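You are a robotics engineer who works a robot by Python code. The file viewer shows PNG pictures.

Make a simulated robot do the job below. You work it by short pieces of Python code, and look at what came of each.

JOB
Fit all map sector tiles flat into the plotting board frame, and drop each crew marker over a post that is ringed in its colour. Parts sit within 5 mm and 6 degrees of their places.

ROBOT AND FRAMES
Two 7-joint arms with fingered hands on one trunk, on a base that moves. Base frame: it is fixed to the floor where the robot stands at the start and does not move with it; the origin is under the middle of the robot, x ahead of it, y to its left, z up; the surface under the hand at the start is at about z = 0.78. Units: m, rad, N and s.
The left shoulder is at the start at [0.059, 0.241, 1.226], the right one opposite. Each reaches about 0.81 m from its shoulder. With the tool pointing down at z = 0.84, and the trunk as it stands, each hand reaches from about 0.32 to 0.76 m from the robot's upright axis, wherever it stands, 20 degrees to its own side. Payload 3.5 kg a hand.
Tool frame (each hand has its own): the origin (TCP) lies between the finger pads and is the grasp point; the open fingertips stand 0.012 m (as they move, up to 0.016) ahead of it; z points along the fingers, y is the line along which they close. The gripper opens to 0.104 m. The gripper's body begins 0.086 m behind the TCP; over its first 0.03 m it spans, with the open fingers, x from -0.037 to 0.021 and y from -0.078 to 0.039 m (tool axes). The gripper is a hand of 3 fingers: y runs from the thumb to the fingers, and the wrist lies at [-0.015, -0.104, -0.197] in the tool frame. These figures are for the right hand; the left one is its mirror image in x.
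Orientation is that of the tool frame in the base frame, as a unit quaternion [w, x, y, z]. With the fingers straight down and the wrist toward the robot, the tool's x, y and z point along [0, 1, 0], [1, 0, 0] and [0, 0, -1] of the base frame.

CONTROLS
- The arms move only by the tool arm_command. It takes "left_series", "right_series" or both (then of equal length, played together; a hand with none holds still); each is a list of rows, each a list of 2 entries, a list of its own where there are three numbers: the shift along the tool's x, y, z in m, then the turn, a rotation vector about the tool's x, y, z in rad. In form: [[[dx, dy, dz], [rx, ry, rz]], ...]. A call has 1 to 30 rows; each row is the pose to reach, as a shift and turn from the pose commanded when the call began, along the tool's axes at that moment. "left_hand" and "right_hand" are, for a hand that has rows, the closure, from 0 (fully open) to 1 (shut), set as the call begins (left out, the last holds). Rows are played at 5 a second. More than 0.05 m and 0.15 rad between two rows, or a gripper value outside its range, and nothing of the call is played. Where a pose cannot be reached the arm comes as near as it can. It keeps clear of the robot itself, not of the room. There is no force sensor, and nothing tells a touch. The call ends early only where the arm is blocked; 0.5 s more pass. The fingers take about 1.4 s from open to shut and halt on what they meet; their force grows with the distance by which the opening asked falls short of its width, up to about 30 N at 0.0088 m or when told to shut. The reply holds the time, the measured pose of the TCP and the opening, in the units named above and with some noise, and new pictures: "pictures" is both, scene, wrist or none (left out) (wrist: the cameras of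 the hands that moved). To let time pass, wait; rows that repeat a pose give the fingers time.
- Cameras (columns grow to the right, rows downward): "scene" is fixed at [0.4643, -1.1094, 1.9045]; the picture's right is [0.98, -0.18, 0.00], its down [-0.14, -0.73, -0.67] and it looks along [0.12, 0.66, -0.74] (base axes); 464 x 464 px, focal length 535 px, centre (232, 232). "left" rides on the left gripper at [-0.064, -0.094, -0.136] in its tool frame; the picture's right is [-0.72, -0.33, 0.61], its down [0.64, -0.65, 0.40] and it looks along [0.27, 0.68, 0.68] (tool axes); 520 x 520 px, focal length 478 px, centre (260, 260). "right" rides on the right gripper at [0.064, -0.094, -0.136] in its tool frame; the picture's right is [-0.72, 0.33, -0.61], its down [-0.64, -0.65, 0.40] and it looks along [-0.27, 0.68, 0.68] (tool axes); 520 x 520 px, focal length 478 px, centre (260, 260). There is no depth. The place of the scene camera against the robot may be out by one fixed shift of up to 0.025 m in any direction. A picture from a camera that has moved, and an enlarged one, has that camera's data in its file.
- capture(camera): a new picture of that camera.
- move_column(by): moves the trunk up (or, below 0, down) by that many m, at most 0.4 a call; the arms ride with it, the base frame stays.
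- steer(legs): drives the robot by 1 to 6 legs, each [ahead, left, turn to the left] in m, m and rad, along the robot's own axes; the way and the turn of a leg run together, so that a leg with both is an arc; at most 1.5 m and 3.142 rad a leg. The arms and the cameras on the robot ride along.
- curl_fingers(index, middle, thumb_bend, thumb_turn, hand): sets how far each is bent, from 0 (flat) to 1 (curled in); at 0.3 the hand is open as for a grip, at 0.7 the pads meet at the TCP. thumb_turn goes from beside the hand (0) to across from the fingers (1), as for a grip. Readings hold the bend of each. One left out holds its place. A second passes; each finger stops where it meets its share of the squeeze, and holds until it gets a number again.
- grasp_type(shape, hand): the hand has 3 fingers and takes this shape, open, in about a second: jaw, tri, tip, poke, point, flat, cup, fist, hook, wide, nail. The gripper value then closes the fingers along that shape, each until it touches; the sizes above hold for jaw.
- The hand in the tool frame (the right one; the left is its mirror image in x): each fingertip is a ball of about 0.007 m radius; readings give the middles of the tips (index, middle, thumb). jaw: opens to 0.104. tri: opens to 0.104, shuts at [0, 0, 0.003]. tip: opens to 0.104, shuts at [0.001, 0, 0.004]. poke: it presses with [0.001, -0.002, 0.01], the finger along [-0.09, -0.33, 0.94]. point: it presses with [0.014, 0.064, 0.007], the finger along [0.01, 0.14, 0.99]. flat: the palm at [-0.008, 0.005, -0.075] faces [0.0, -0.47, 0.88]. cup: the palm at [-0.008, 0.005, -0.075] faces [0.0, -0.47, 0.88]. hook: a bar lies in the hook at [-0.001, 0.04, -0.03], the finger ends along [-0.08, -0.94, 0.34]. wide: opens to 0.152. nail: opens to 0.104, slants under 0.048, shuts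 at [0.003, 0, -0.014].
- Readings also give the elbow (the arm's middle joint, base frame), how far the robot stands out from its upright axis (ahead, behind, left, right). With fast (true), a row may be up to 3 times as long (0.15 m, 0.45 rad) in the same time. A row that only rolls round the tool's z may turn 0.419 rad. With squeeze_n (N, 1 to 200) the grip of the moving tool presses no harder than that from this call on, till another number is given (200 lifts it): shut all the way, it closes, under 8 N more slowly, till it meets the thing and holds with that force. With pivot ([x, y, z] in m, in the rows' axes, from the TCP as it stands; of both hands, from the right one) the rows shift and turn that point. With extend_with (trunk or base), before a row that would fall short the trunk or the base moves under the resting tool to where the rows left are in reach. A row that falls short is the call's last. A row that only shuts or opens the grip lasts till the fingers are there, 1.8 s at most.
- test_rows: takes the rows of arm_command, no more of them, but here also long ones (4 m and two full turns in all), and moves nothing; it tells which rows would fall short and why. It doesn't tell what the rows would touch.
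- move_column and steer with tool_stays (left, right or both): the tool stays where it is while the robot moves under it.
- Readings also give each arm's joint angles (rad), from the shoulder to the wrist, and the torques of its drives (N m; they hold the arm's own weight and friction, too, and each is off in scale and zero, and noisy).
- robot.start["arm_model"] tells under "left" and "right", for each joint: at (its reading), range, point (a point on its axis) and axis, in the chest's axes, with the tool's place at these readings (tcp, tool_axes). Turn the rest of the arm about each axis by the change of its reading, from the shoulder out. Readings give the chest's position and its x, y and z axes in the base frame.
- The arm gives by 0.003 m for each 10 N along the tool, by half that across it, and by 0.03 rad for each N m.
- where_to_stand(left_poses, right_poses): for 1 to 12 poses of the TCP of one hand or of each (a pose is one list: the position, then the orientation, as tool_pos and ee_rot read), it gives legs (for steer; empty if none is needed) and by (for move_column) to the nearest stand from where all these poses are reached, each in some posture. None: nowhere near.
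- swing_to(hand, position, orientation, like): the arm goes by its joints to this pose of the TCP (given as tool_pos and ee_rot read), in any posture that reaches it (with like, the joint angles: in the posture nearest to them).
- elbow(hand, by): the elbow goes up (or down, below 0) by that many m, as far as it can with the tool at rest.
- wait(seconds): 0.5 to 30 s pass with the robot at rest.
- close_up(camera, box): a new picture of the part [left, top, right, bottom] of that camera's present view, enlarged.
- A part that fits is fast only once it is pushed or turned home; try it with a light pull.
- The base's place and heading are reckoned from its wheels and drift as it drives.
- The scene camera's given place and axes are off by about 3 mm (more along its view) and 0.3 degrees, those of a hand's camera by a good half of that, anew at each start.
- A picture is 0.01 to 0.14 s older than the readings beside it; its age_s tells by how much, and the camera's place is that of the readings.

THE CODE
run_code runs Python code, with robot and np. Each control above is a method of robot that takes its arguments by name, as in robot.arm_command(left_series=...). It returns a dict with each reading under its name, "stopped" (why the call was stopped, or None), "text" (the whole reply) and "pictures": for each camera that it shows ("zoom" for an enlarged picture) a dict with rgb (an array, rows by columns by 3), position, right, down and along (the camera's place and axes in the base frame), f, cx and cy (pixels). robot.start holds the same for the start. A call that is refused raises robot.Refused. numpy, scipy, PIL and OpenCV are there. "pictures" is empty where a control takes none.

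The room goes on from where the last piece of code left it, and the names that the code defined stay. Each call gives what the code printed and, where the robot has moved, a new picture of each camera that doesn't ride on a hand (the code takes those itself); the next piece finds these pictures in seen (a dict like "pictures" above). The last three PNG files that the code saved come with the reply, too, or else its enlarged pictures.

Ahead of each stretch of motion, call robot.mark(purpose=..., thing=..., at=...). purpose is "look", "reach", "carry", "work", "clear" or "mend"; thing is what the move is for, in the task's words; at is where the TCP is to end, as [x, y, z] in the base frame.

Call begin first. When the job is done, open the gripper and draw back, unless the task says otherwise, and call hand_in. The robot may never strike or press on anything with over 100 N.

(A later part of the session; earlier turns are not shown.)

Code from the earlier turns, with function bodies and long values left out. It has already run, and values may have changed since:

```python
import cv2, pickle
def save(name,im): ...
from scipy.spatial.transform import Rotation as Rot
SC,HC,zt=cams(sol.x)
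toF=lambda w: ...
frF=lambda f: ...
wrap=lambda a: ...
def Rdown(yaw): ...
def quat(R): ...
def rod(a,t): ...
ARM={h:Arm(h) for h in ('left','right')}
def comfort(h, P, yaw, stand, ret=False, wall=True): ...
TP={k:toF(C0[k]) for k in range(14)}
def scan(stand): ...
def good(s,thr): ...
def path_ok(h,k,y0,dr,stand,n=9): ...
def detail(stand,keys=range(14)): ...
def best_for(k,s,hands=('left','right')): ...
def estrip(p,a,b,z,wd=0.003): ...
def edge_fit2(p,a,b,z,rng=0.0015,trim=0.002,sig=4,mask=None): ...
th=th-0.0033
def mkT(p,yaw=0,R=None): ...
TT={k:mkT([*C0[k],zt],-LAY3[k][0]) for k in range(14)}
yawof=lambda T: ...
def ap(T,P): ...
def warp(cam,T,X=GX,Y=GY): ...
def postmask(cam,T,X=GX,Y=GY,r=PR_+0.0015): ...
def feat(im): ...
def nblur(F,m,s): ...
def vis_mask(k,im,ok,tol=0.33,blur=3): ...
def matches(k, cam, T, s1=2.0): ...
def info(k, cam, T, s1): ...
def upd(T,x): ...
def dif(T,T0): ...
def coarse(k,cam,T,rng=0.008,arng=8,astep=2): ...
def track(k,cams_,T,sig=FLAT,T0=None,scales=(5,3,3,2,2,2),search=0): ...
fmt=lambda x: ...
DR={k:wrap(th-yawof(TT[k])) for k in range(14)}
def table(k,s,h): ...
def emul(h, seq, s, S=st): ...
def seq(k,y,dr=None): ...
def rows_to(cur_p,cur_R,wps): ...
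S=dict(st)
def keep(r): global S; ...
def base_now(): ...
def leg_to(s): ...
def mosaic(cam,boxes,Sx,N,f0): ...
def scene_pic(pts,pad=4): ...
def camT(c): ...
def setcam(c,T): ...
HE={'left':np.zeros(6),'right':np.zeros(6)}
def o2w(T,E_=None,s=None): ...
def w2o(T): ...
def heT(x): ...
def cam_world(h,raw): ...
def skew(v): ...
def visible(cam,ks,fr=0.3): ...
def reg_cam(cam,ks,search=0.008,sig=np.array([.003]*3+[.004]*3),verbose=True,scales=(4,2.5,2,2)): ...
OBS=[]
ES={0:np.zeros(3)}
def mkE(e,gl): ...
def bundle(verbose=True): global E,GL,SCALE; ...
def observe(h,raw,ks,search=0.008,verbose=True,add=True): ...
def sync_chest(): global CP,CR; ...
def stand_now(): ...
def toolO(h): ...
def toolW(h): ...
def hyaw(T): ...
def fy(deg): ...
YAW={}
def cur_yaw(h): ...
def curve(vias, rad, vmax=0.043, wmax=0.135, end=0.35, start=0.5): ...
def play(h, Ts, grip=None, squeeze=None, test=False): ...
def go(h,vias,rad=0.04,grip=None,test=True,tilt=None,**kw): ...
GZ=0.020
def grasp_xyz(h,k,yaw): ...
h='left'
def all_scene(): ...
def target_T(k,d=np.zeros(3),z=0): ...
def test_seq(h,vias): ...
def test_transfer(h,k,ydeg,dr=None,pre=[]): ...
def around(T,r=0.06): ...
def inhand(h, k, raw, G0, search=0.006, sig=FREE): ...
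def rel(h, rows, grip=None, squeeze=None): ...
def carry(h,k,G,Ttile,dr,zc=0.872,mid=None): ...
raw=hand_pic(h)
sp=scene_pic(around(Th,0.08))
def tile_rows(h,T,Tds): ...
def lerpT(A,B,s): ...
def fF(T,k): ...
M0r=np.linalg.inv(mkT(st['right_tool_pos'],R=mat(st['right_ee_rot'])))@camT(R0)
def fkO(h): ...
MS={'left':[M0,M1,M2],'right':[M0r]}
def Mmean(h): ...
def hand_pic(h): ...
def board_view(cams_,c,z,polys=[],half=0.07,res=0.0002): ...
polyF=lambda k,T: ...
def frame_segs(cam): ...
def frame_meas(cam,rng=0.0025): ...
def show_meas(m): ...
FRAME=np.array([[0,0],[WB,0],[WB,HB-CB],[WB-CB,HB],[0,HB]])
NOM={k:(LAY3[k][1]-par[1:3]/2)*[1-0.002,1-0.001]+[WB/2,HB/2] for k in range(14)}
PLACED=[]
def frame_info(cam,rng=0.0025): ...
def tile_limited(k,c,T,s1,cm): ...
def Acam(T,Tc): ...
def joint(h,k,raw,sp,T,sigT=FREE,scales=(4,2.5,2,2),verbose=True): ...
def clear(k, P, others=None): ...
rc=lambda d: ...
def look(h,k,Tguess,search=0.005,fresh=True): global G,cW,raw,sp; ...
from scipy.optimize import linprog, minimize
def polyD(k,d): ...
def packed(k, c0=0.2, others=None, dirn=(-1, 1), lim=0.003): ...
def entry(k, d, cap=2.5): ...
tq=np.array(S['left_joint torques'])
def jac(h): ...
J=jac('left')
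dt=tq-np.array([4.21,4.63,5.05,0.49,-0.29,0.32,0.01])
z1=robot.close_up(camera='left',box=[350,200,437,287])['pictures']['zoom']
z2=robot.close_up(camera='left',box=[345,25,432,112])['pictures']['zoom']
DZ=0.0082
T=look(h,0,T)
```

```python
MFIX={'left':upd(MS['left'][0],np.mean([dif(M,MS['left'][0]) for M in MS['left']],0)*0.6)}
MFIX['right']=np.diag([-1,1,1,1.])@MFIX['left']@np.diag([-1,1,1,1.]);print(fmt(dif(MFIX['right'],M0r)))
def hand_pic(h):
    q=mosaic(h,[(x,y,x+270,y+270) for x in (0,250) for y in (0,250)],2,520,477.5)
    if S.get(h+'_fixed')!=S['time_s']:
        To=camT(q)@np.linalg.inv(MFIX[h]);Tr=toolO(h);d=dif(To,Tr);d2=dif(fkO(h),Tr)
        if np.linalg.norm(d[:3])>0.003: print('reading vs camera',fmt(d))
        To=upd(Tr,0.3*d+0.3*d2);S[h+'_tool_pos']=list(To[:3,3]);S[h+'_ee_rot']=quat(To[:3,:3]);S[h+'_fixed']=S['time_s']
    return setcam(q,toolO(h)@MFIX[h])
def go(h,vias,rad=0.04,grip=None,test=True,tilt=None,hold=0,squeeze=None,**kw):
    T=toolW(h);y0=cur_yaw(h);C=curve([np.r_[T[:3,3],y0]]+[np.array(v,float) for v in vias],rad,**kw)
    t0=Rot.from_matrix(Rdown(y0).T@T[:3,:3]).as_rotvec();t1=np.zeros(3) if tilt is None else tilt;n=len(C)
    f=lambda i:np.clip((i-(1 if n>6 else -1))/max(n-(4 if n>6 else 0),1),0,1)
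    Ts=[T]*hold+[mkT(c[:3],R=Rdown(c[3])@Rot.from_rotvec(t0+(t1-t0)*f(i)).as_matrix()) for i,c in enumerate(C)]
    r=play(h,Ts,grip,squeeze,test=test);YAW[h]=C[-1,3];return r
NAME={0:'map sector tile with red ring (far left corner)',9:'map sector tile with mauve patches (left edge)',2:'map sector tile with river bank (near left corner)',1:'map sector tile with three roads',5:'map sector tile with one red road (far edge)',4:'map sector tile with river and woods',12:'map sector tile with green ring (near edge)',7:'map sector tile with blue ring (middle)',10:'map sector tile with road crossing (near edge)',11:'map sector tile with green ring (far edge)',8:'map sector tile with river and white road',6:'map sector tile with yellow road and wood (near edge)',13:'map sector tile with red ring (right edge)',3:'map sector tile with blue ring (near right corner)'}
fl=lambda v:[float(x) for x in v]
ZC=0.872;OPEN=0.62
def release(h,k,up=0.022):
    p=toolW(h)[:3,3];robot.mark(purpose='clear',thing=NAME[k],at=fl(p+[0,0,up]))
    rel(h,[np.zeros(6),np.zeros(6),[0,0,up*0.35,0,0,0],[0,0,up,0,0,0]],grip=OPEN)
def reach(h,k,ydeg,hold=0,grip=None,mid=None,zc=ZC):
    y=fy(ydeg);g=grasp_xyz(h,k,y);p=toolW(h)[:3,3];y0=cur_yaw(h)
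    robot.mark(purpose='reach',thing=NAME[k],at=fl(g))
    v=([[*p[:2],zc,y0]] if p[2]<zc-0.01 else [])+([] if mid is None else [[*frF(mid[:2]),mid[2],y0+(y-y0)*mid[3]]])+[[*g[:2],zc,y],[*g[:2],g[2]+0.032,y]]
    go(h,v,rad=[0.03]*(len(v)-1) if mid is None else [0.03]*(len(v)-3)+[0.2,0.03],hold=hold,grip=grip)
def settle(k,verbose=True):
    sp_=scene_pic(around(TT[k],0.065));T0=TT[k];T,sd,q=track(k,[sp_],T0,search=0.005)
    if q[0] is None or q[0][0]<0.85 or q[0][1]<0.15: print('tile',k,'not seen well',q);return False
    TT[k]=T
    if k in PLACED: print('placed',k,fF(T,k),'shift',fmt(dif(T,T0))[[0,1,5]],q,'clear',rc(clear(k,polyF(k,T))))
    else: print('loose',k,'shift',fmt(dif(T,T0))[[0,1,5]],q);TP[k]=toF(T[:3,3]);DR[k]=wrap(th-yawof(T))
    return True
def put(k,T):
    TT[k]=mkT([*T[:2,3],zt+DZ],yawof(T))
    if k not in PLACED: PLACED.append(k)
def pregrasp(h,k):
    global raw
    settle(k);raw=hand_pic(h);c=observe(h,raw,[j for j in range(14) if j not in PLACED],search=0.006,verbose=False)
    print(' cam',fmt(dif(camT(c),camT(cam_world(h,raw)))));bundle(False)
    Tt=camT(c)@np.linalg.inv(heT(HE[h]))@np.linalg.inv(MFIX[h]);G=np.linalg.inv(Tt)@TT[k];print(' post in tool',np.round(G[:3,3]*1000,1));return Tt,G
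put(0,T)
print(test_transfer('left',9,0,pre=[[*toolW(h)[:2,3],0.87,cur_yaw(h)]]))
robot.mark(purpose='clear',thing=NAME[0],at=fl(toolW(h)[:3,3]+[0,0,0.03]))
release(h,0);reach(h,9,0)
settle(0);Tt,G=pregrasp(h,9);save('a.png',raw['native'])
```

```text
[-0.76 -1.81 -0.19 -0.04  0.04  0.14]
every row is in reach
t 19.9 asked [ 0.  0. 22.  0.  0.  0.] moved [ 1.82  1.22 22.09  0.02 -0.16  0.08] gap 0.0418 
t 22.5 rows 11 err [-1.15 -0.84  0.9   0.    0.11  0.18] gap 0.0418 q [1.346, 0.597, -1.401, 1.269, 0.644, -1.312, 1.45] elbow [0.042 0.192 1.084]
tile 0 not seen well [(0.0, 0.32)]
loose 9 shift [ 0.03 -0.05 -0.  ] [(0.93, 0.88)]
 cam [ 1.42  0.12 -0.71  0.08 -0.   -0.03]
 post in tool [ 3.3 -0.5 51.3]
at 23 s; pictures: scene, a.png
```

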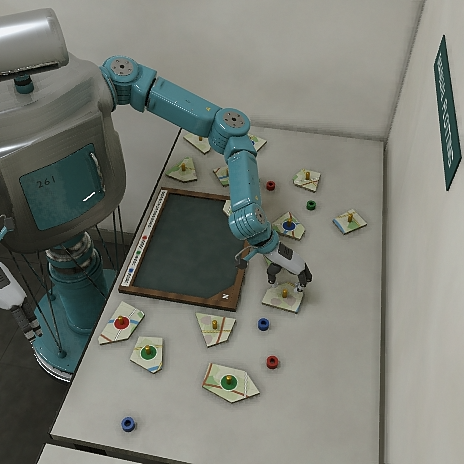

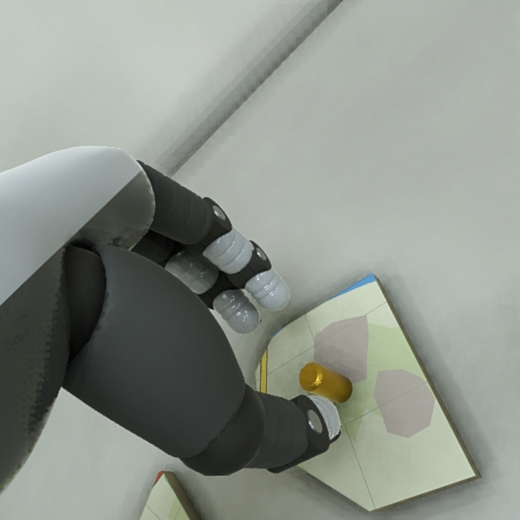

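```python
POST={'left':np.array([0.0024,0.0015,0]),'right':np.array([-0.0024,0.0015,0])}
def descend(h,Tt,G,gz=GZ):
    d=Tt[:3,:3]@(G[:3,3]-POST[h]-[0,0,gz])
    rel(h,[np.r_[d[:2]*0.8,d[2]*0.35,0,0,0],np.r_[d[:2],d[2]*0.8,0,0,0],np.r_[d,0,0,0]])
def grip_view(h,k):
    global raw
    raw=hand_pic(h);G,sd,q=inhand(h,k,raw,np.linalg.inv(toolW(h))@TT[k]);print(' in hand',np.round(G[:3,3]*1000,1),'tilt',np.round(np.degrees(G[:2,2]),2),q,'tips',np.round(np.array(S[h+'_fingertips'])*1000,1).tolist(),S[h+'_bend']);return G
descend(h,Tt,G);G=grip_view(h,9)
if abs(G[0,3]-POST[h][0])<0.0012 and abs(G[1,3]-POST[h][1])<0.002:
    rel(h,[np.zeros(6)],grip=0.985,squeeze=12);G=grip_view(h,9);settle(9)
save('a.png',raw['rgb'][440:1040,300:1000])
```

```text
t 23.5 asked [ -1.63   1.63 -31.28   0.     0.     0.  ] moved [ -1.44   3.48 -30.25  -0.08  -0.07  -0.01] gap 0.0418 
 in hand [ 3.   2.4 21.1] tilt [ 0.08 -0.21] [(0.8, 0.57)] tips [[-5.8, 27.0, 4.3], [11.2, 26.4, 3.5], [-0.3, -28.2, 3.6]] [0.55, 0.55, 0.54, 1.0]
t 26.0 asked [0. 0. 0. 0. 0. 0.] moved [ 0.13  1.09  0.04 -0.    0.04 -0.01] gap 0.0049 
 in hand [ 2.3  1.6 20.3] tilt [-0.1   0.42] [(0.83, 0.6)] tips [[-5.7, 6.6, 4.2], [11.1, 7.2, 3.7], [0.1, -10.0, 2.0]] [0.7, 0.7, 0.67, 1.0]
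loose 9 shift [-1.14  0.27  5.27] [(0.86, 0.64)]
at 26 s; pictures: scene, a.png
```

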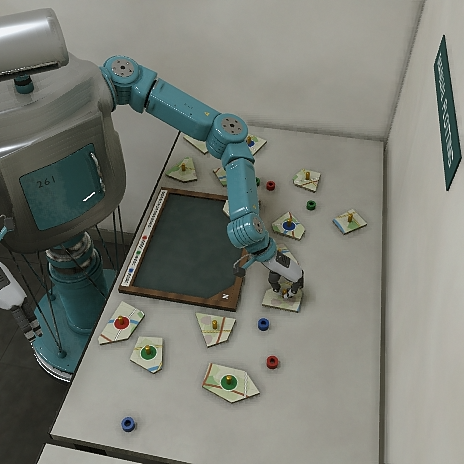

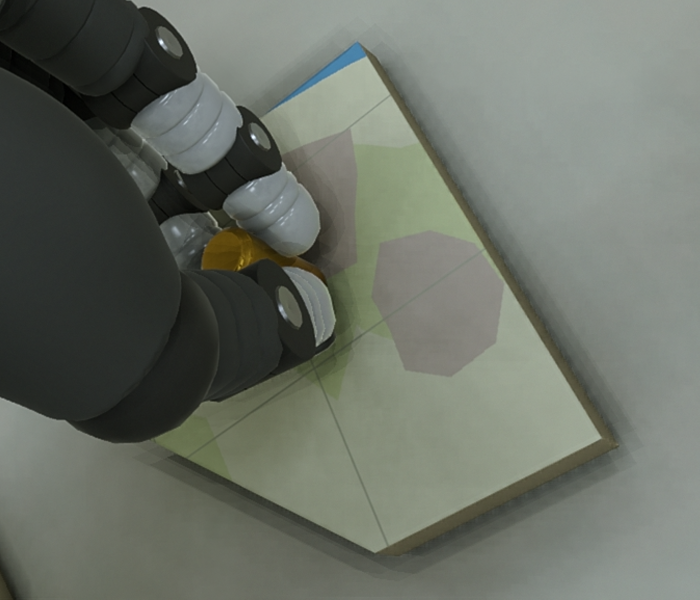

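```python
def tile_limited(k,c,T,s1,cm):
    r=info(k,c,T,s1)
    if r is None or r[2]<(0.5 if s1>3 else 0.7): return None
    Kk=np.linalg.inv(np.eye(6)+r[0]@np.diag(np.array(cm)**2));return Kk@r[0],Kk@r[1],r[2],r[3]
HOV=0.015
def to_hover(h,k,G,dr=None,mid=None):
    d=packed(k,0.35);e,cl=entry(k,d);print('pack',np.round(d*1000,1),'entry',np.round(e*1000,1),round(cl,2))
    Th=target_T(k,e,HOV);robot.mark(purpose='carry',thing=NAME[k],at=fl(target_T(k,d)[:3,3]+[0,0,GZ]))
    G=mkT(G[:3,3],R=Rdown(0).T@rod([0,0,1],yawof(mkT([0,0,0],R=Rdown(0)@G[:3,:3]))))
    carry(h,k,G,Th,DR[k] if dr is None else dr,mid=mid);return toolW(h)@G
k=9;Tg=to_hover(h,k,G)
settle(0);T=look(h,k,Tg);save('a.png',raw['native'])
```

```text
pack [-0.2  1.2  0. ] entry [ 2.  -1.1  0. ] 2.5
t 31.9 rows 27 err [ 0.78 -1.07 -1.59  0.02  0.1   0.24] gap 0.0034 q [1.244, 1.435, -1.574, 2.018, 1.929, -1.391, -1.997] elbow [-0.191  0.135  1.142]
placed 0 [-0.21  0.13  0.    0.   -0.   -0.15] shift [0.22 1.01 0.37] [(0.99, 0.77)] clear {'w3': 0.75, 'w4': 0.08}
 cam [ 2.46 -0.76  0.01  0.03 -0.03  0.1 ] {'held': (0.8, 0.43), 'scene': (0.84, 0.59)} {0: 0.03, 4: 0.01} sd [0.1  0.18 0.19 0.19 0.19 0.16]
 in hand [ 2.   1.4 20.8] tips [[-6.6, 6.2], [10.8, 6.9], [0.1, -10.0]] 
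 tile [ 2.67  1.93 13.28  1.5   1.52 -1.04] clear {'w4': 2.53, 0: -1.38}
at 32 s; pictures: scene, a.png
```

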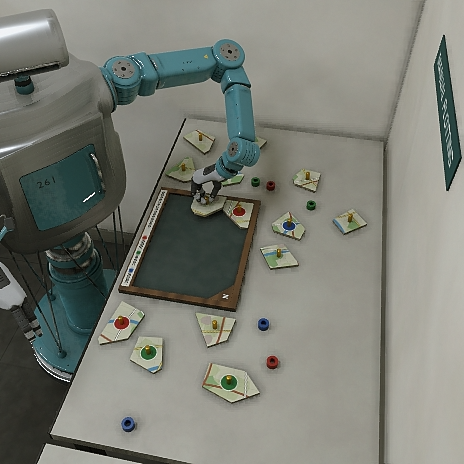

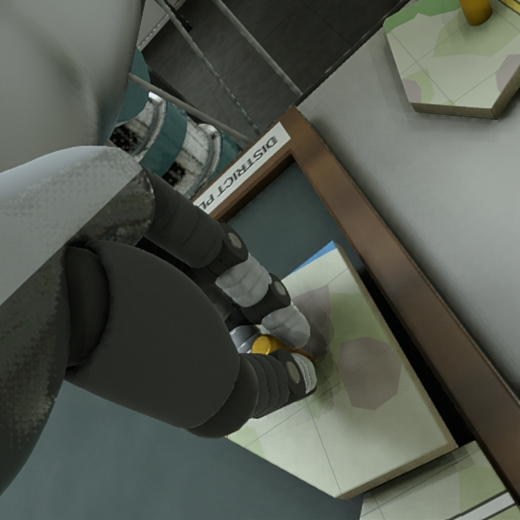

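```python
def lower(h,k,T,zend=0.0009):
    d=packed(k,0.35);e,cl=entry(k,d);print('entry',np.round(e*1000,1),round(cl,2))
    z0=dif(T,target_T(k))[2];Td=target_T(k,e,max(z0-0.001,0.012));Te=target_T(k,e,zend)
    rel(h,tile_rows(h,T,[Td,lerpT(Td,Te,0.25),lerpT(Td,Te,0.7),Te]));return Te
Te=lower(h,k,T);T=look(h,k,Te)
save('a.png',board_view([sp,cW],NOM[k],T[2,3],[FRAME,polyF(k,T),polyF(0,TT[0])],half=0.07,res=0.00025))
```

```text
entry [ 2.  -1.3  0. ] 2.5
t 33.0 asked [ -2.11   2.18 -12.41  -0.84   1.96   1.04] moved [ -1.17   3.5  -10.17  -0.78   1.77   1.12] gap 0.0041 
 cam [ 1.98 -1.15  0.23 -0.03 -0.08  0.07] {'held': (0.79, 0.4), 'scene': (0.83, 0.58)} {0: -0.0, 4: 0.01} sd [0.1  0.22 0.22 0.2  0.18 0.17]
 in hand [ 2.   1.4 20.8] tips [[-6.6, 6.2], [10.8, 6.9], [0.1, -10.0]] 
 tile [ 0.66 -1.22  3.46  0.32  0.23 -0.07] clear {'w4': 1.24, 0: 2.46}
at 33 s; pictures: scene, a.png
```

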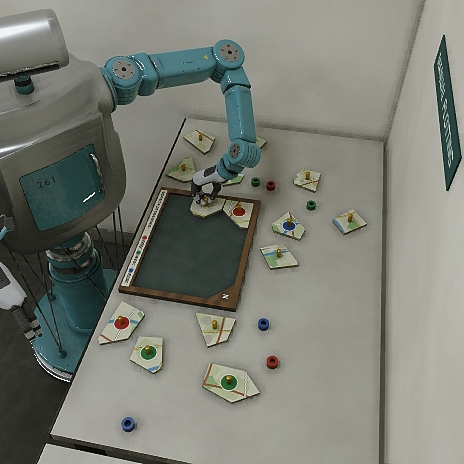

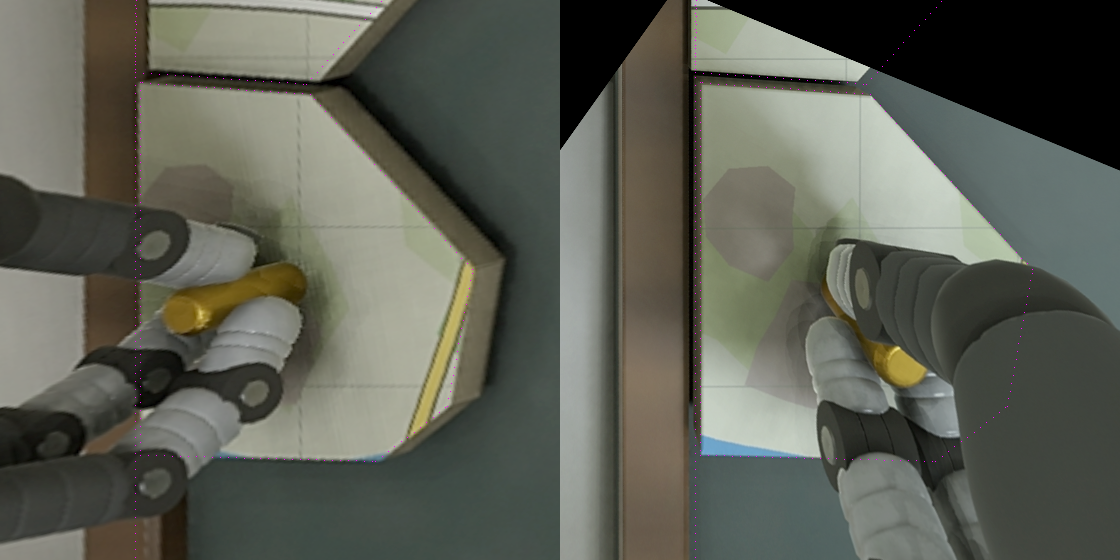

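```python
def seat(h,k,T,c0=0.0,zend=-0.0002):
    d=packed(k,c0);z0=dif(T,target_T(k))[2]
    Ta=target_T(k,d,max(min(z0,0.0012),z0*0.4));Te=target_T(k,d,zend);print('to',np.round(d*1000,2))
    rel(h,tile_rows(h,T,[lerpT(T,Ta,0.7),Ta,Te]));return Te
Te=seat(h,k,T);T=look(h,k,Te)
save('a.png',board_view([sp,cW],NOM[k],T[2,3],[],half=0.07,res=0.0003))
```

```text
to [-0.52  1.32  0.  ]
t 33.9 asked [ 2.93  0.18 -3.67 -0.09  0.38  0.07] moved [ 3.31 -0.67 -3.98  0.06  0.56  0.02] gap 0.0048 
reading vs camera [-2.3   1.38  1.61 -0.07  0.   -0.06]
 cam [ 2.06 -1.06 -0.24  0.   -0.09  0.05] {'held': (0.79, 0.39), 'scene': (0.89, 0.59)} {0: 0.02, 4: 0.01} sd [0.1  0.21 0.21 0.19 0.18 0.17]
 in hand [ 2.4  1.7 20.2] tips [[-6.4, 6.7], [11.8, 6.6], [-0.1, -9.0]] 
 tile [ 0.34  0.18 -0.01 -0.13 -0.07  1.3 ] clear {'w4': -0.27, 0: 1.01}
at 34 s; pictures: scene, a.png
```

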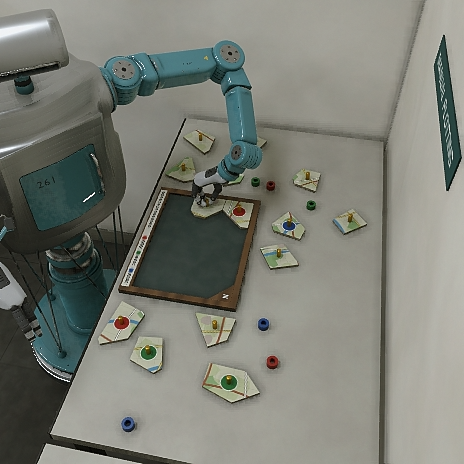

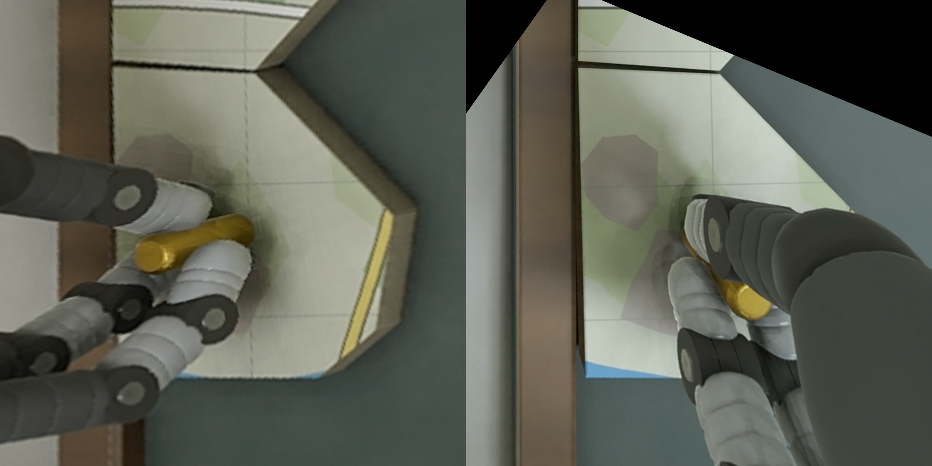

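```python
def nudge(h,k,T,c0=0.1,dz=0.0003):
    d=packed(k,c0);Te=target_T(k,d,dif(T,target_T(k))[2]+dz);Te[:3,:3]=rod([0,0,1],th-yawof(T))@T[:3,:3];print('to',np.round(d*1000,2))
    rel(h,tile_rows(h,T,[lerpT(T,Te,0.7),Te]));return Te
Te=nudge(h,k,T);T=look(h,k,Te)
save('a.png',board_view([sp,cW],NOM[k],T[2,3],[],half=0.07,res=0.0003))
```

```text
to [-0.42  1.22  0.  ]
t 34.5 asked [ 1.32  0.31  0.3   0.   -0.   -1.3 ] moved [ 0.89  0.42 -0.01 -0.42  0.16 -1.11] gap 0.0053 
 cam [ 2.23 -1.25 -0.5   0.01 -0.12  0.15] {'held': (0.79, 0.38), 'scene': (0.88, 0.58)} {0: 0.02, 4: 0.01} sd [0.1  0.22 0.22 0.19 0.18 0.17]
 in hand [ 2.5  2.  19.8] tips [[-6.4, 6.7], [11.8, 6.6], [-0.1, -9.0]] 
 tile [ 0.31  0.31  0.1  -0.05 -0.08  1.08] clear {'w4': -0.12, 0: 0.9}
at 35 s; pictures: scene, a.png
```

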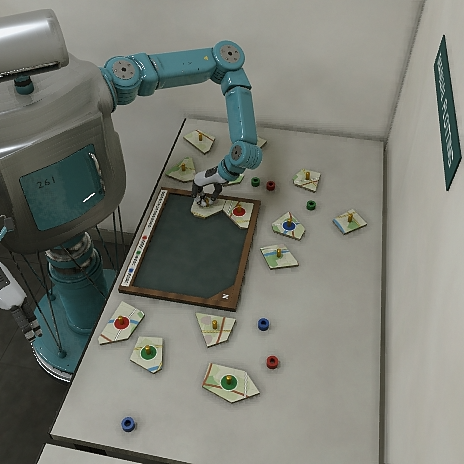

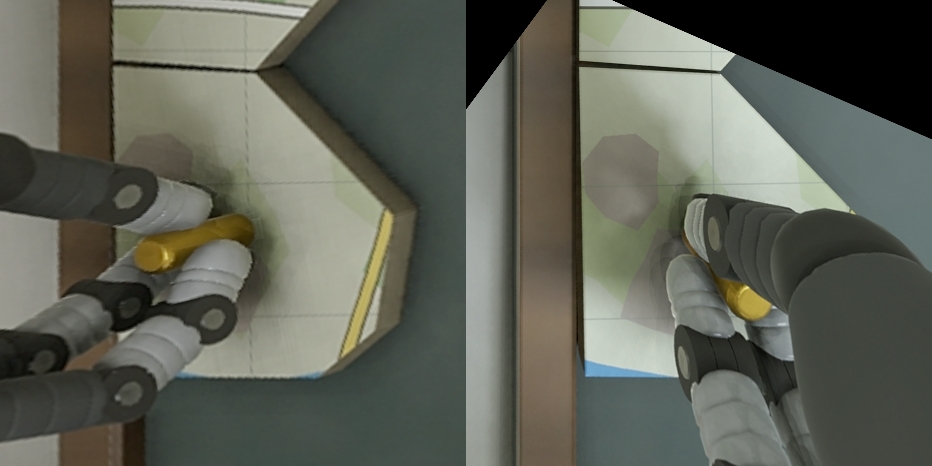

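```python
rel(h,[[0,0,0.0022,0,0,0],[0,0,0.0022,0,0,0],[0,0,0.0,0,0,0]]);T=look(h,k,T)
save('a.png',board_view([sp,cW],NOM[k],T[2,3],[],half=0.07,res=0.0003))
```

```text
t 35.3 asked [0. 0. 0. 0. 0. 0.] moved [ 2.77  1.13  0.14 -0.14 -0.07 -0.16] gap 0.0055 
 cam [ 1.77 -1.41  0.03  0.01 -0.05  0.12] {'held': (0.78, 0.38), 'scene': (0.82, 0.59)} {0: 0.02, 4: 0.0} sd [0.1  0.22 0.22 0.19 0.18 0.17]
 in hand [ 2.5  1.9 20.1] tips [[-6.4, 6.7], [11.8, 6.6], [-0.1, -9.0]] 
 tile [-0.42  1.8   0.47 -0.24 -0.71  0.42] clear {'w4': -0.26, 0: -0.51}
at 35 s; pictures: scene, a.png
```

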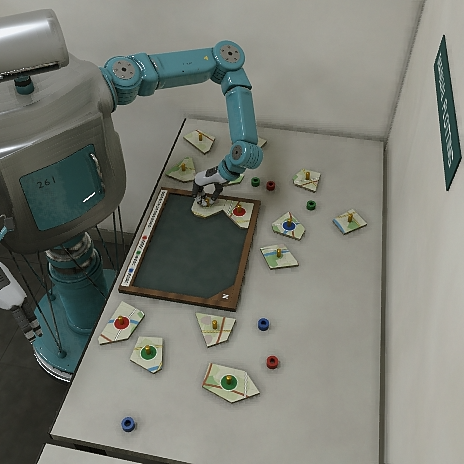

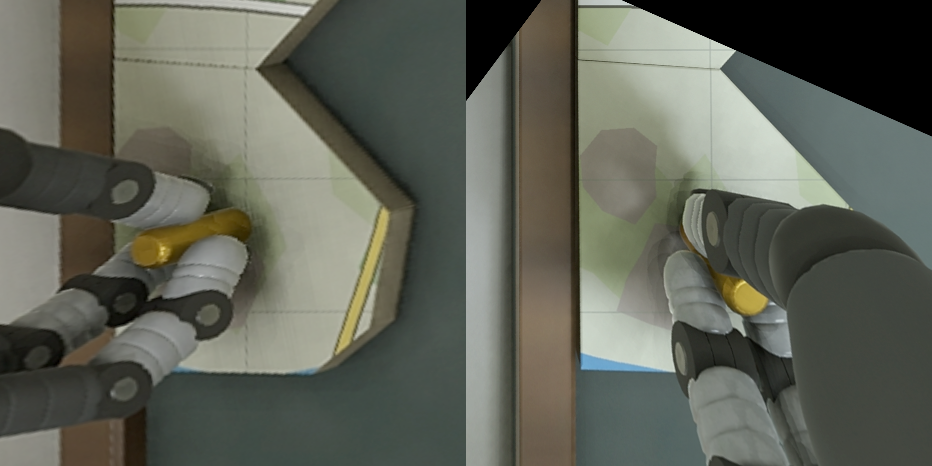

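```python
put(9,T);k=2;dr=DR[2]-2*np.pi
table(2,stand_now(),'left')
print(test_transfer(h,2,15,dr,pre=[[*toolW(h)[:2,3],0.87,cur_yaw(h)]]))
release(h,9);reach(h,2,15)
settle(0);settle(9);Tt,G=pregrasp(h,2);save('a.png',raw['native'])
```

```text
2 left -219 [(-20, 0.23), (-10, 0.26), (0, 0.33), (10, 0.31), (20, 0.39), (30, 0.35), (40, 0.2)]
every row is in reach
t 37.8 asked [ 0.  0. 22.  0.  0.  0.] moved [ 1.3  -1.18 19.84  0.18 -0.03  0.02] gap 0.0387 
t 43.7 rows 28 err [-1.03 -0.42  3.16  0.08 -0.13  0.01] gap 0.0385 q [1.358, 1.023, -1.449, 0.894, 0.967, -0.899, 1.049] elbow [-0.083  0.189  1.116]
placed 0 [-0.15  0.57  0.    0.   -0.   -0.05] shift [ 0.39 -0.22  0.1 ] [(0.99, 0.84)] clear {'w3': 0.23, 'w4': 0.23, 9: -0.05}
placed 9 [-0.53  1.92 -0.   -0.   -0.    0.21] shift [ 0.15  0.05 -0.22] [(0.98, 0.84)] clear {'w4': -0.19, 0: -0.15}
loose 2 shift [ 0.05 -0.01  0.  ] [(0.99, 0.88)]
 cam [ 0.08 -0.22 -0.25 -0.07 -0.07 -0.02]
 post in tool [ 3.4  0.2 54.4]
at 44 s; pictures: scene, a.png
```

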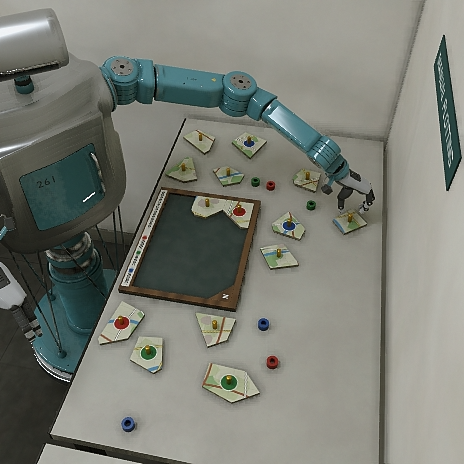

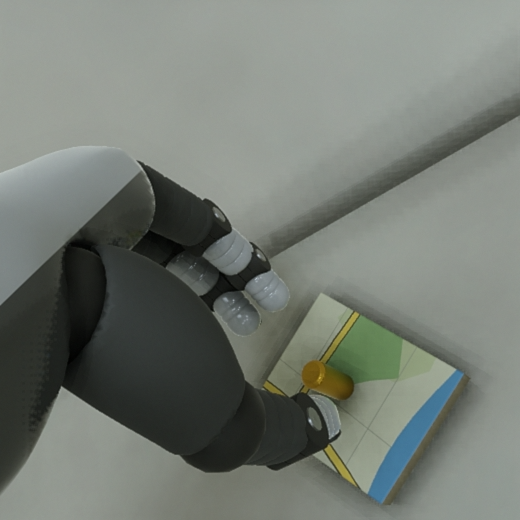

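```python
def grasp(h,k,Tt,G):
    descend(h,Tt,G);G=grip_view(h,k)
    e=G[:3,3]-POST[h]-[0,0,GZ]
    if abs(e[0])>0.004 or abs(e[1])>0.005 or abs(e[2])>0.004: raise Exception('post off %s'%e)
    d=toolW(h)[:3,:3]@(e*[1,1,0.7])
    rel(h,[np.r_[d*s,0,0,0] for s in (0.9,1,1,1)],grip=0.985,squeeze=12);G=grip_view(h,k)
    tp=np.array(S[h+'_fingertips'])
    if abs(tp[0,1]-tp[1,1])>0.005 or not 0.0015<S[h+'_finger_gap']<0.009: raise Exception('uneven grip')
    return G
def release(h,k,up=0.022):
    p=toolW(h)[:3,3];robot.mark(purpose='clear',thing=NAME[k],at=fl(p+[0,0,up]))
    rel(h,[[0,0,z,0,0,0] for z in (0.0004,0.0012,up*0.4,up)],grip=OPEN)
def to_hover(h,k,G,dr=None,mid=None):
    d=packed(k,0.35);e,cl=entry(k,d);print('pack',np.round(d*1000,1),'entry',np.round(e*1000,1),round(cl,2))
    Th=target_T(k,e,HOV);robot.mark(purpose='carry',thing=NAME[k],at=fl(target_T(k,d)[:3,3]+[0,0,GZ]))
    G=mkT(G[:3,3],R=Rdown(0).T@rod([0,0,1],yawof(mkT([0,0,0],R=Rdown(0)@G[:3,:3]))))
    dr=DR[k] if dr is None else dr
    carry(h,k,G,Th,dr,mid=mid);return toolW(h)@G
G=grasp(h,k,Tt,G)
Tg=to_hover(h,k,G,dr);T=look(h,k,Tg);save('a.png',raw['native'])
```

```text
t 44.7 asked [ -1.03   1.19 -34.36   0.     0.     0.  ] moved [ -1.12   1.73 -36.63   0.16   0.18  -0.  ] gap 0.0385 
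 in hand [ 2.4  3.2 20. ] tilt [-0.34 -0.13] [(0.86, 0.55)] tips [[-6.0, 26.6, 3.7], [11.0, 25.7, 3.8], [0.0, -28.2, 3.1]] [0.55, 0.55, 0.56, 1.0]
t 46.0 asked [ 1.65 -0.19 -0.02  0.    0.    0.  ] moved [ 1.44  0.45  0.82 -0.03  0.    0.03] gap 0.003 
 in hand [ 2.   0.1 18.4] tilt [0.71 0.52] [(0.91, 0.55)] tips [[-5.9, 9.2, 4.9], [11.3, 9.5, 3.8], [-0.1, -12.0, 4.0]] [0.67, 0.68, 0.68, 1.0]
pack [-0.1  2.6  0. ] entry [1.4 1.1 0. ] 1.88
t 53.7 rows 32 err [-1.12  2.64  1.37 -0.16  0.21  0.04] gap 0.004 q [1.049, 1.354, -1.471, 2.347, 1.688, -1.499, -1.958] elbow [-0.178  0.141  1.12 ]
 cam [-0.13 -0.96 -0.28  0.02  0.11  0.07] {9: (0.97, 0.23), 'held': (0.94, 0.5), 'scene': (0.98, 0.45)} {0: 0.17, 8: 0.03, 5: 0.16} sd [0.1  0.14 0.18 0.26 0.28 0.18]
 in hand [ 3.  -0.  17.9] tips [[-5.5, 7.4], [9.8, 8.7], [-0.9, -9.3]] 
 tile [ 2.22 -1.4  16.52  2.17 -1.16  4.04] clear {'w0': -2.71, 'w4': -0.07, 9: 2.83}
at 54 s; pictures: scene, a.png
```

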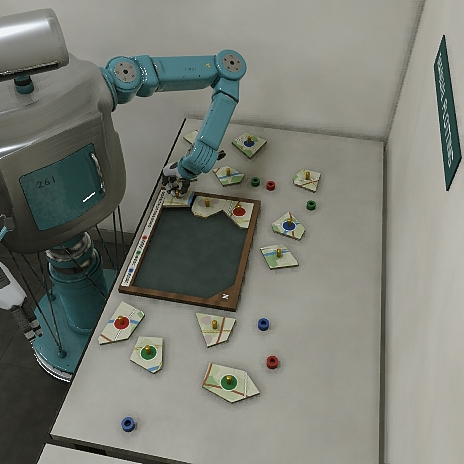

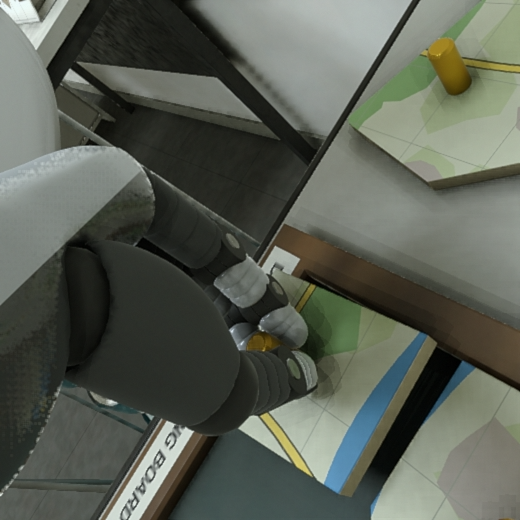

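```python
Te=lower(h,k,T,zend=0.002);T=look(h,k,Te)
save('a.png',board_view([sp,cW],NOM[k],T[2,3],[],half=0.06,res=0.0003))
```

```text
entry [1.4 1.1 0. ] 1.88
t 54.9 asked [  3.29  -1.   -14.52   1.89   1.58  -4.04] moved [  3.21  -2.7  -17.61   1.87   1.53  -4.  ] gap 0.0046 
 cam [ 0.39 -0.18  1.01 -0.01  0.12 -0.04] {9: (0.97, 0.28), 'held': (0.95, 0.48), 'scene': (0.98, 0.44)} {0: -0.01, 8: -0.02} sd [0.11 0.16 0.19 0.25 0.31 0.2 ]
 in hand [ 2.9  0.1 17.5] tips [[-6.0, 7.1], [11.3, 9.2], [0.4, -9.7]] 
 tile [ 1.76  2.62  1.12 -0.61 -0.53 -0.72] clear {'w0': 3.17, 'w4': 1.76, 9: -0.08}
at 55 s; pictures: scene, a.png
```

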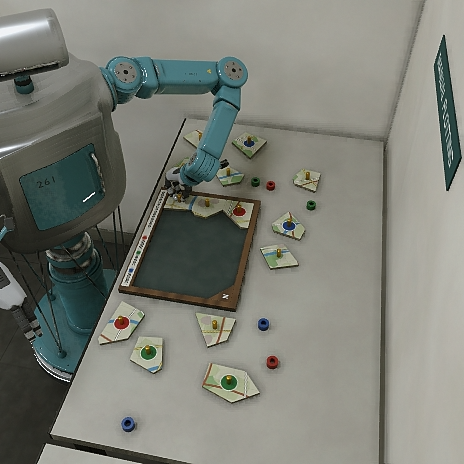

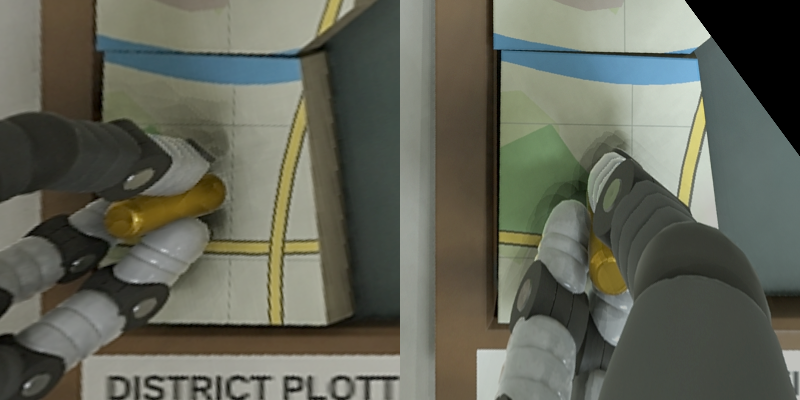

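```python
def seat(h,k,T,c0=-0.25,zend=-0.0003,zs=0.0018):
    d=packed(k,c0,lim=0.004);Ta=target_T(k,d,zs);Te=target_T(k,d,zend);print('to',np.round(d*1000,2))
    rel(h,tile_rows(h,T,[lerpT(T,Ta,0.8),Ta,Te]));return Te
Te=seat(h,k,T,c0=-0.1);T=look(h,k,Te)
save('a.png',board_view([sp,cW],NOM[k],T[2,3],[],half=0.06,res=0.0003))
```

```text
to [-0.58  3.1   0.  ]
t 55.8 asked [ 1.08  1.96 -1.37  0.27 -0.76  0.72] moved [ 1.5   0.62  0.41  0.49 -0.58  0.53] gap 0.0046 
 cam [-0.07 -0.17  0.63 -0.03  0.07 -0.04] {9: (0.97, 0.29), 'held': (0.95, 0.47), 'scene': (0.98, 0.44)} {0: -0.03, 8: -0.0} sd [0.11 0.15 0.19 0.26 0.31 0.2 ]
 in hand [ 3.   0.3 17.6] tips [[-6.0, 7.1], [11.3, 9.2], [0.4, -9.7]] 
 tile [ 0.21  3.24  0.43 -0.14 -0.27  0.28] clear {'w0': 3.9, 'w4': 0.57, 9: -0.18}
at 56 s; pictures: scene, a.png
```

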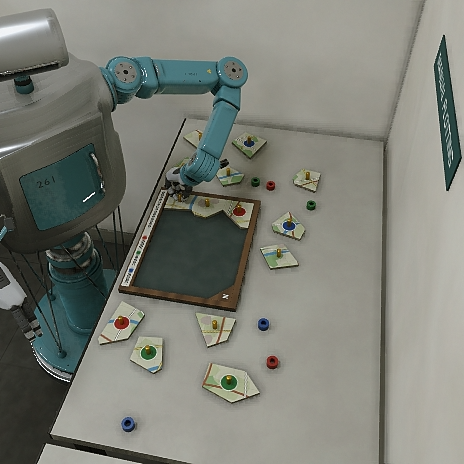

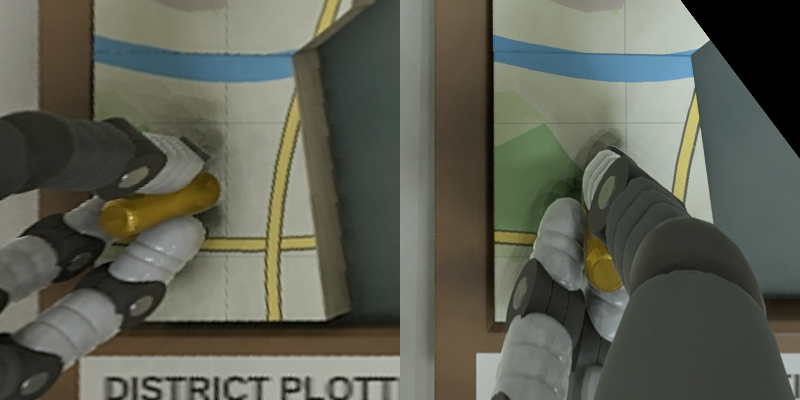

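```python
put(2,T);sync_chest()
KB=[1,5,4,12,7,10,11,8,6,13,3,'g1','r1','g2','b1','r2','b2'];outB=[]
for u0 in (0.2,0.225,0.25,0.275,0.3):
    for hd in (-15,-10,-7,-4,0,4):
        s=np.array([u0,-0.295,np.radians(hd),0]);b=[best_for(k_,s) for k_ in KB];m=np.array([x[0] for x in b]);outB.append((round(m.min(),2),u0,hd,np.round(m,2),''.join((x[1] or '-')[0] for x in b)))
for x in sorted(outB,key=lambda x:-x[0])[:6]: print(x)
release(h,2,up=0.022)
```

```text
(np.float64(0.29), 0.25, -7, array([0.4 , 0.3 , 0.44, 0.29, 0.83, 0.56, 0.39, 0.5 , 0.37, 0.38, 0.42, 0.53, 0.66, 0.59, 0.47, 0.46, 0.65]), 'lllrlrrlllllllrrr')
(np.float64(0.28), 0.225, -10, array([0.38, 0.28, 0.41, 0.34, 0.78, 0.58, 0.33, 0.53, 0.38, 0.41, 0.34, 0.48, 0.59, 0.65, 0.46, 0.28, 0.69]), 'lllrlrrllrllllrrr')
(np.float64(0.26), 0.25, -4, array([0.38, 0.26, 0.48, 0.31, 0.86, 0.61, 0.44, 0.51, 0.4 , 0.4 , 0.43, 0.52, 0.67, 0.51, 0.57, 0.52, 0.67]), 'lllrlrrllrllllrrr')
(np.float64(0.26), 0.275, -4, array([0.32, 0.35, 0.45, 0.26, 0.88, 0.54, 0.4 , 0.51, 0.38, 0.39, 0.43, 0.5 , 0.69, 0.48, 0.49, 0.54, 0.67]), 'lllrlrrlllllllrrr')
(np.float64(0.25), 0.25, -10, array([0.36, 0.35, 0.44, 0.28, 0.83, 0.52, 0.25, 0.53, 0.38, 0.42, 0.34, 0.52, 0.67, 0.63, 0.41, 0.29, 0.64]), 'lllrlrrlllllllrrr')
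(np.float64(0.24), 0.275, 0, array([0.24, 0.33, 0.49, 0.27, 0.83, 0.61, 0.51, 0.5 , 0.44, 0.37, 0.51, 0.54, 0.69, 0.28, 0.6 , 0.58, 0.64]), 'lllrlrrllrllllrrr')
t 58.0 asked [ 0.  0. 22.  0.  0.  0.] moved [ 0.41  1.21 20.86 -0.1   0.01  0.02] gap 0.0398
at 58 s; pictures: scene
```

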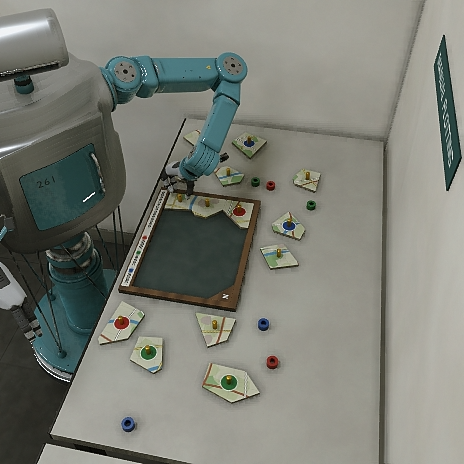

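```python
k=1;p=toolW(h)[:3,3]
robot.mark(purpose='reach',thing=NAME[1],at=fl(grasp_xyz(h,1,fy(0))))
go(h,[[*p[:2],0.89,cur_yaw(h)]])
sB=np.array([0.25,-0.296,np.radians(-6),0]);leg=leg_to(sB);print(leg)
h0=base_now()[1];r=keep(robot.steer(legs=[leg]));print(r['stopped'],S['robot x, y, heading'])
YAW['left']+=wrap(base_now()[1]-h0);STAND=2;ES[2]=ES[1].copy()
rawR=hand_pic('right');observe('right',rawR,[j for j in range(14) if j not in PLACED],search=0.015)
raw=hand_pic('left');observe('left',raw,[j for j in range(14) if j not in PLACED],search=0.015);bundle()
sync_chest();print(stand_now(),np.degrees(cur_yaw('left')-th-np.pi/2));table(1,stand_now(),'left')
for j in (0,9,2): settle(j)
save('a.png',np.hstack([raw['native'],rawR['native']]))
```

```text
t 59.0 rows 3 err [-0.8   1.27 -0.93  0.22 -0.14  0.11] gap 0.0398 q [1.145, 1.414, -1.356, 2.447, 1.843, -1.648, -1.937] elbow [-0.185  0.14   1.141]
[0.03707369715572488, -0.09372079821438818, 0.5514136431428387]
None [0.143, -0.0263, -0.499]
coarse [[0.7, -0.3], [1.0, -1.3], [0.5, -0.9]]
cam [-0.21  0.17 -0.06  0.09  0.04 -0.06] {10: (0.99, 0.78), 11: (0.98, 0.88), 12: (1.0, 0.87)}
GL [-1.1  0.4  1.5 -4.5] +- [0.7 0.7 1.1 1. ] HE {'left': [-0.2, 0.9, -0.3, -0.8, -0.6, 1.8], 'right': [-0.7, 0.8, -1.4, -0.4, -1.5, 1.3]} E [-2.5  1.5  5.3] rms 0.64
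[ 0.25612006 -0.29870629 -0.10925396  0.        ] -175.94199947533983
1 left 54 [(-10, 0.31), (0, 0.36), (10, 0.26), (20, 0.2), (30, 0.1)]
placed 0 [-0.2   0.53  0.    0.   -0.   -0.05] shift [-0.02  0.05 -0.  ] [(0.99, 0.84)] clear {'w3': 0.27, 'w4': 0.18, 9: -0.2}
placed 9 [-0.56  1.89 -0.   -0.   -0.    0.18] shift [-0.02  0.04 -0.02] [(0.98, 0.84)] clear {'w4': -0.19, 0: -0.16, 2: -0.23}
placed 2 [ 0.21  3.19  0.    0.   -0.    0.28] shift [-0.05  0.02  0.  ] [(0.99, 0.79)] clear {'w0': 3.84, 'w4': 0.57, 9: -0.17}
at 61 s; pictures: scene, a.png
```

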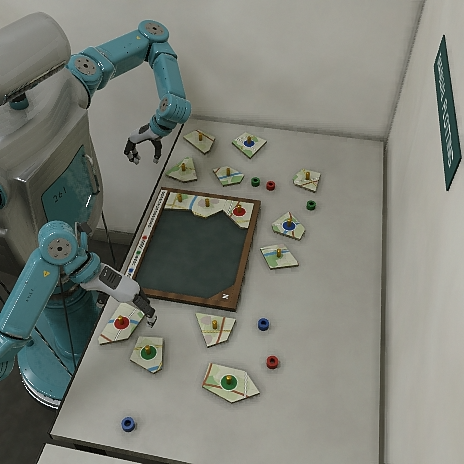

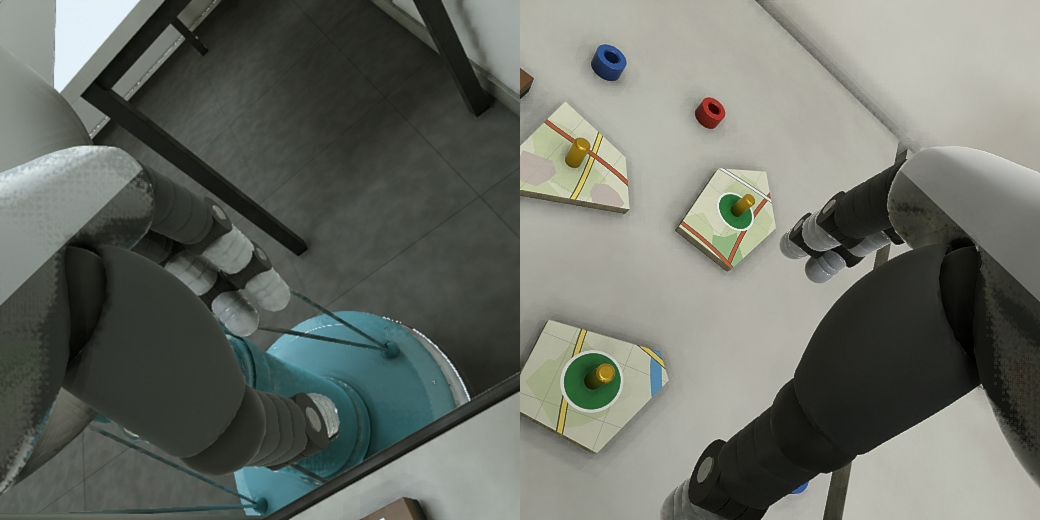

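```python
def packed(k,c0=0.2,others=None,dirn=(-1,1),lim=0.0028):
    keys=list(clear(k,polyD(k,np.zeros(3)),others))
    cons=lambda x:np.r_[np.array([clear(k,polyD(k,np.r_[x[:2]/1000,0]),others).get(j,12) for j in keys])-c0+x[2],((lim*1000)**2-x[:2]@x[:2])/5]
    dirn=np.array(DIRN.get(k,dirn),float)
    r=minimize(lambda x:-(x[:2]@dirn)+0.05*x[:2]@x[:2]+30*x[2],np.zeros(3),constraints={'type':'ineq','fun':cons},bounds=[(-4,4)]*2+[(0,3)],method='SLSQP',options={'eps':1e-3})
    return np.r_[r.x[:2]/1000,0]
DIRN={8:(-1,0.5),13:(-1,0.8)}
def fetch(h,k,ydeg,dr=None,mid=None,cmid=None,grip=None):
    p=toolW(h)[:3,3];dr_=DR[k] if dr is None else dr
    t=test_transfer(h,k,ydeg,dr_,pre=[[*p[:2],max(p[2],0.87),cur_yaw(h)]])
    if 'every row' not in t: raise Exception(t)
    old=TT[k].copy();reach(h,k,ydeg,mid=mid,grip=grip)
    for j in PLACED[-2:]: settle(j)
    Tt,G=pregrasp(h,k)
    if np.linalg.norm(TT[k][:3,3]-old[:3,3])>0.001 or np.linalg.norm(G[:2,3]-POST[h][:2])>0.007: raise Exception('tile not where expected')
    G=grasp(h,k,Tt,G);Tg=to_hover(h,k,G,dr,mid=cmid);return look(h,k,Tg)
def show(k,T,half=0.075): save('a.png',np.hstack([cv2.resize(raw['native'],(400,400),interpolation=cv2.INTER_AREA),board_view([sp,cW],NOM[k],T[2,3],[],half=half,res=half/200*0.9999)[:400]]))
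k=1;T=fetch(h,k,-5);show(k,T)
```

```text
t 66.4 rows 25 err [ 2.33 -1.69  1.13 -0.1  -0.13  0.1 ] gap 0.0398 q [1.367, 0.846, -1.393, 0.817, 1.48, -0.696, -0.028] elbow [-0.161  0.035  1.102]
placed 9 [-0.55  1.89 -0.   -0.   -0.    0.18] shift [ 0.   -0.   -0.01] [(0.98, 0.84)] clear {'w4': -0.19, 0: -0.16, 2: -0.17}
placed 2 [ 0.21  3.19  0.    0.   -0.    0.29] shift [ 0.   -0.    0.01] [(0.99, 0.79)] clear {'w0': 3.84, 'w4': 0.57, 9: -0.18}
loose 1 shift [ 0.04  0.03 -0.  ] [(0.98, 0.88)]
 cam [ 1.78  0.93 -0.39 -0.02 -0.01 -0.1 ]
 post in tool [ 1.1 -3.  51.7]
t 67.4 asked [ -4.53   0.84 -31.72   0.     0.     0.  ] moved [ -4.44   2.74 -31.84  -0.03   0.26  -0.05] gap 0.0398 
 in hand [ 2.7  3.2 20.7] tilt [0.03 0.07] [(0.95, 0.5)] tips [[-5.6, 26.2, 4.5], [11.5, 26.6, 4.3], [0.3, -27.4, 3.7]] [0.55, 0.55, 0.55, 1.0]
t 68.6 asked [ 1.63 -0.51 -0.49  0.    0.    0.  ] moved [ 1.93  0.88 -0.37  0.06  0.07 -0.01] gap 0.0144 
 in hand [ 1.4  0.9 19.8] tilt [0.03 0.23] [(0.96, 0.56)] tips [[-5.9, 12.9, 3.4], [11.0, 11.3, 4.8], [0.4, -16.5, 3.2]] [0.65, 0.67, 0.63, 1.0]
Traceback (most recent call last):
  File "code63", line 18, in <module>
    k=1;T=fetch(h,k,-5);show(k,T)
          ~~~~~^^^^^^^^
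  File "code63", line 16, in fetch
    G=grasp(h,k,Tt,G);Tg=to_hover(h,k,G,dr,mid=cmid);return look(h,k,Tg)
  File "code58", line 8, in grasp
    if abs(tp[0,1]-tp[1,1])>0.005 or not 0.0015<S[h+'_finger_gap']<0.009: raise Exception('uneven grip')
                                                                          ^^^^^^^^^^^^^^^^^^^^^^^^^^^^^^
Exception: uneven grip
at 69 s; pictures: scene, 394_zoom.png, 395_zoom.png, 396_zoom.png
```

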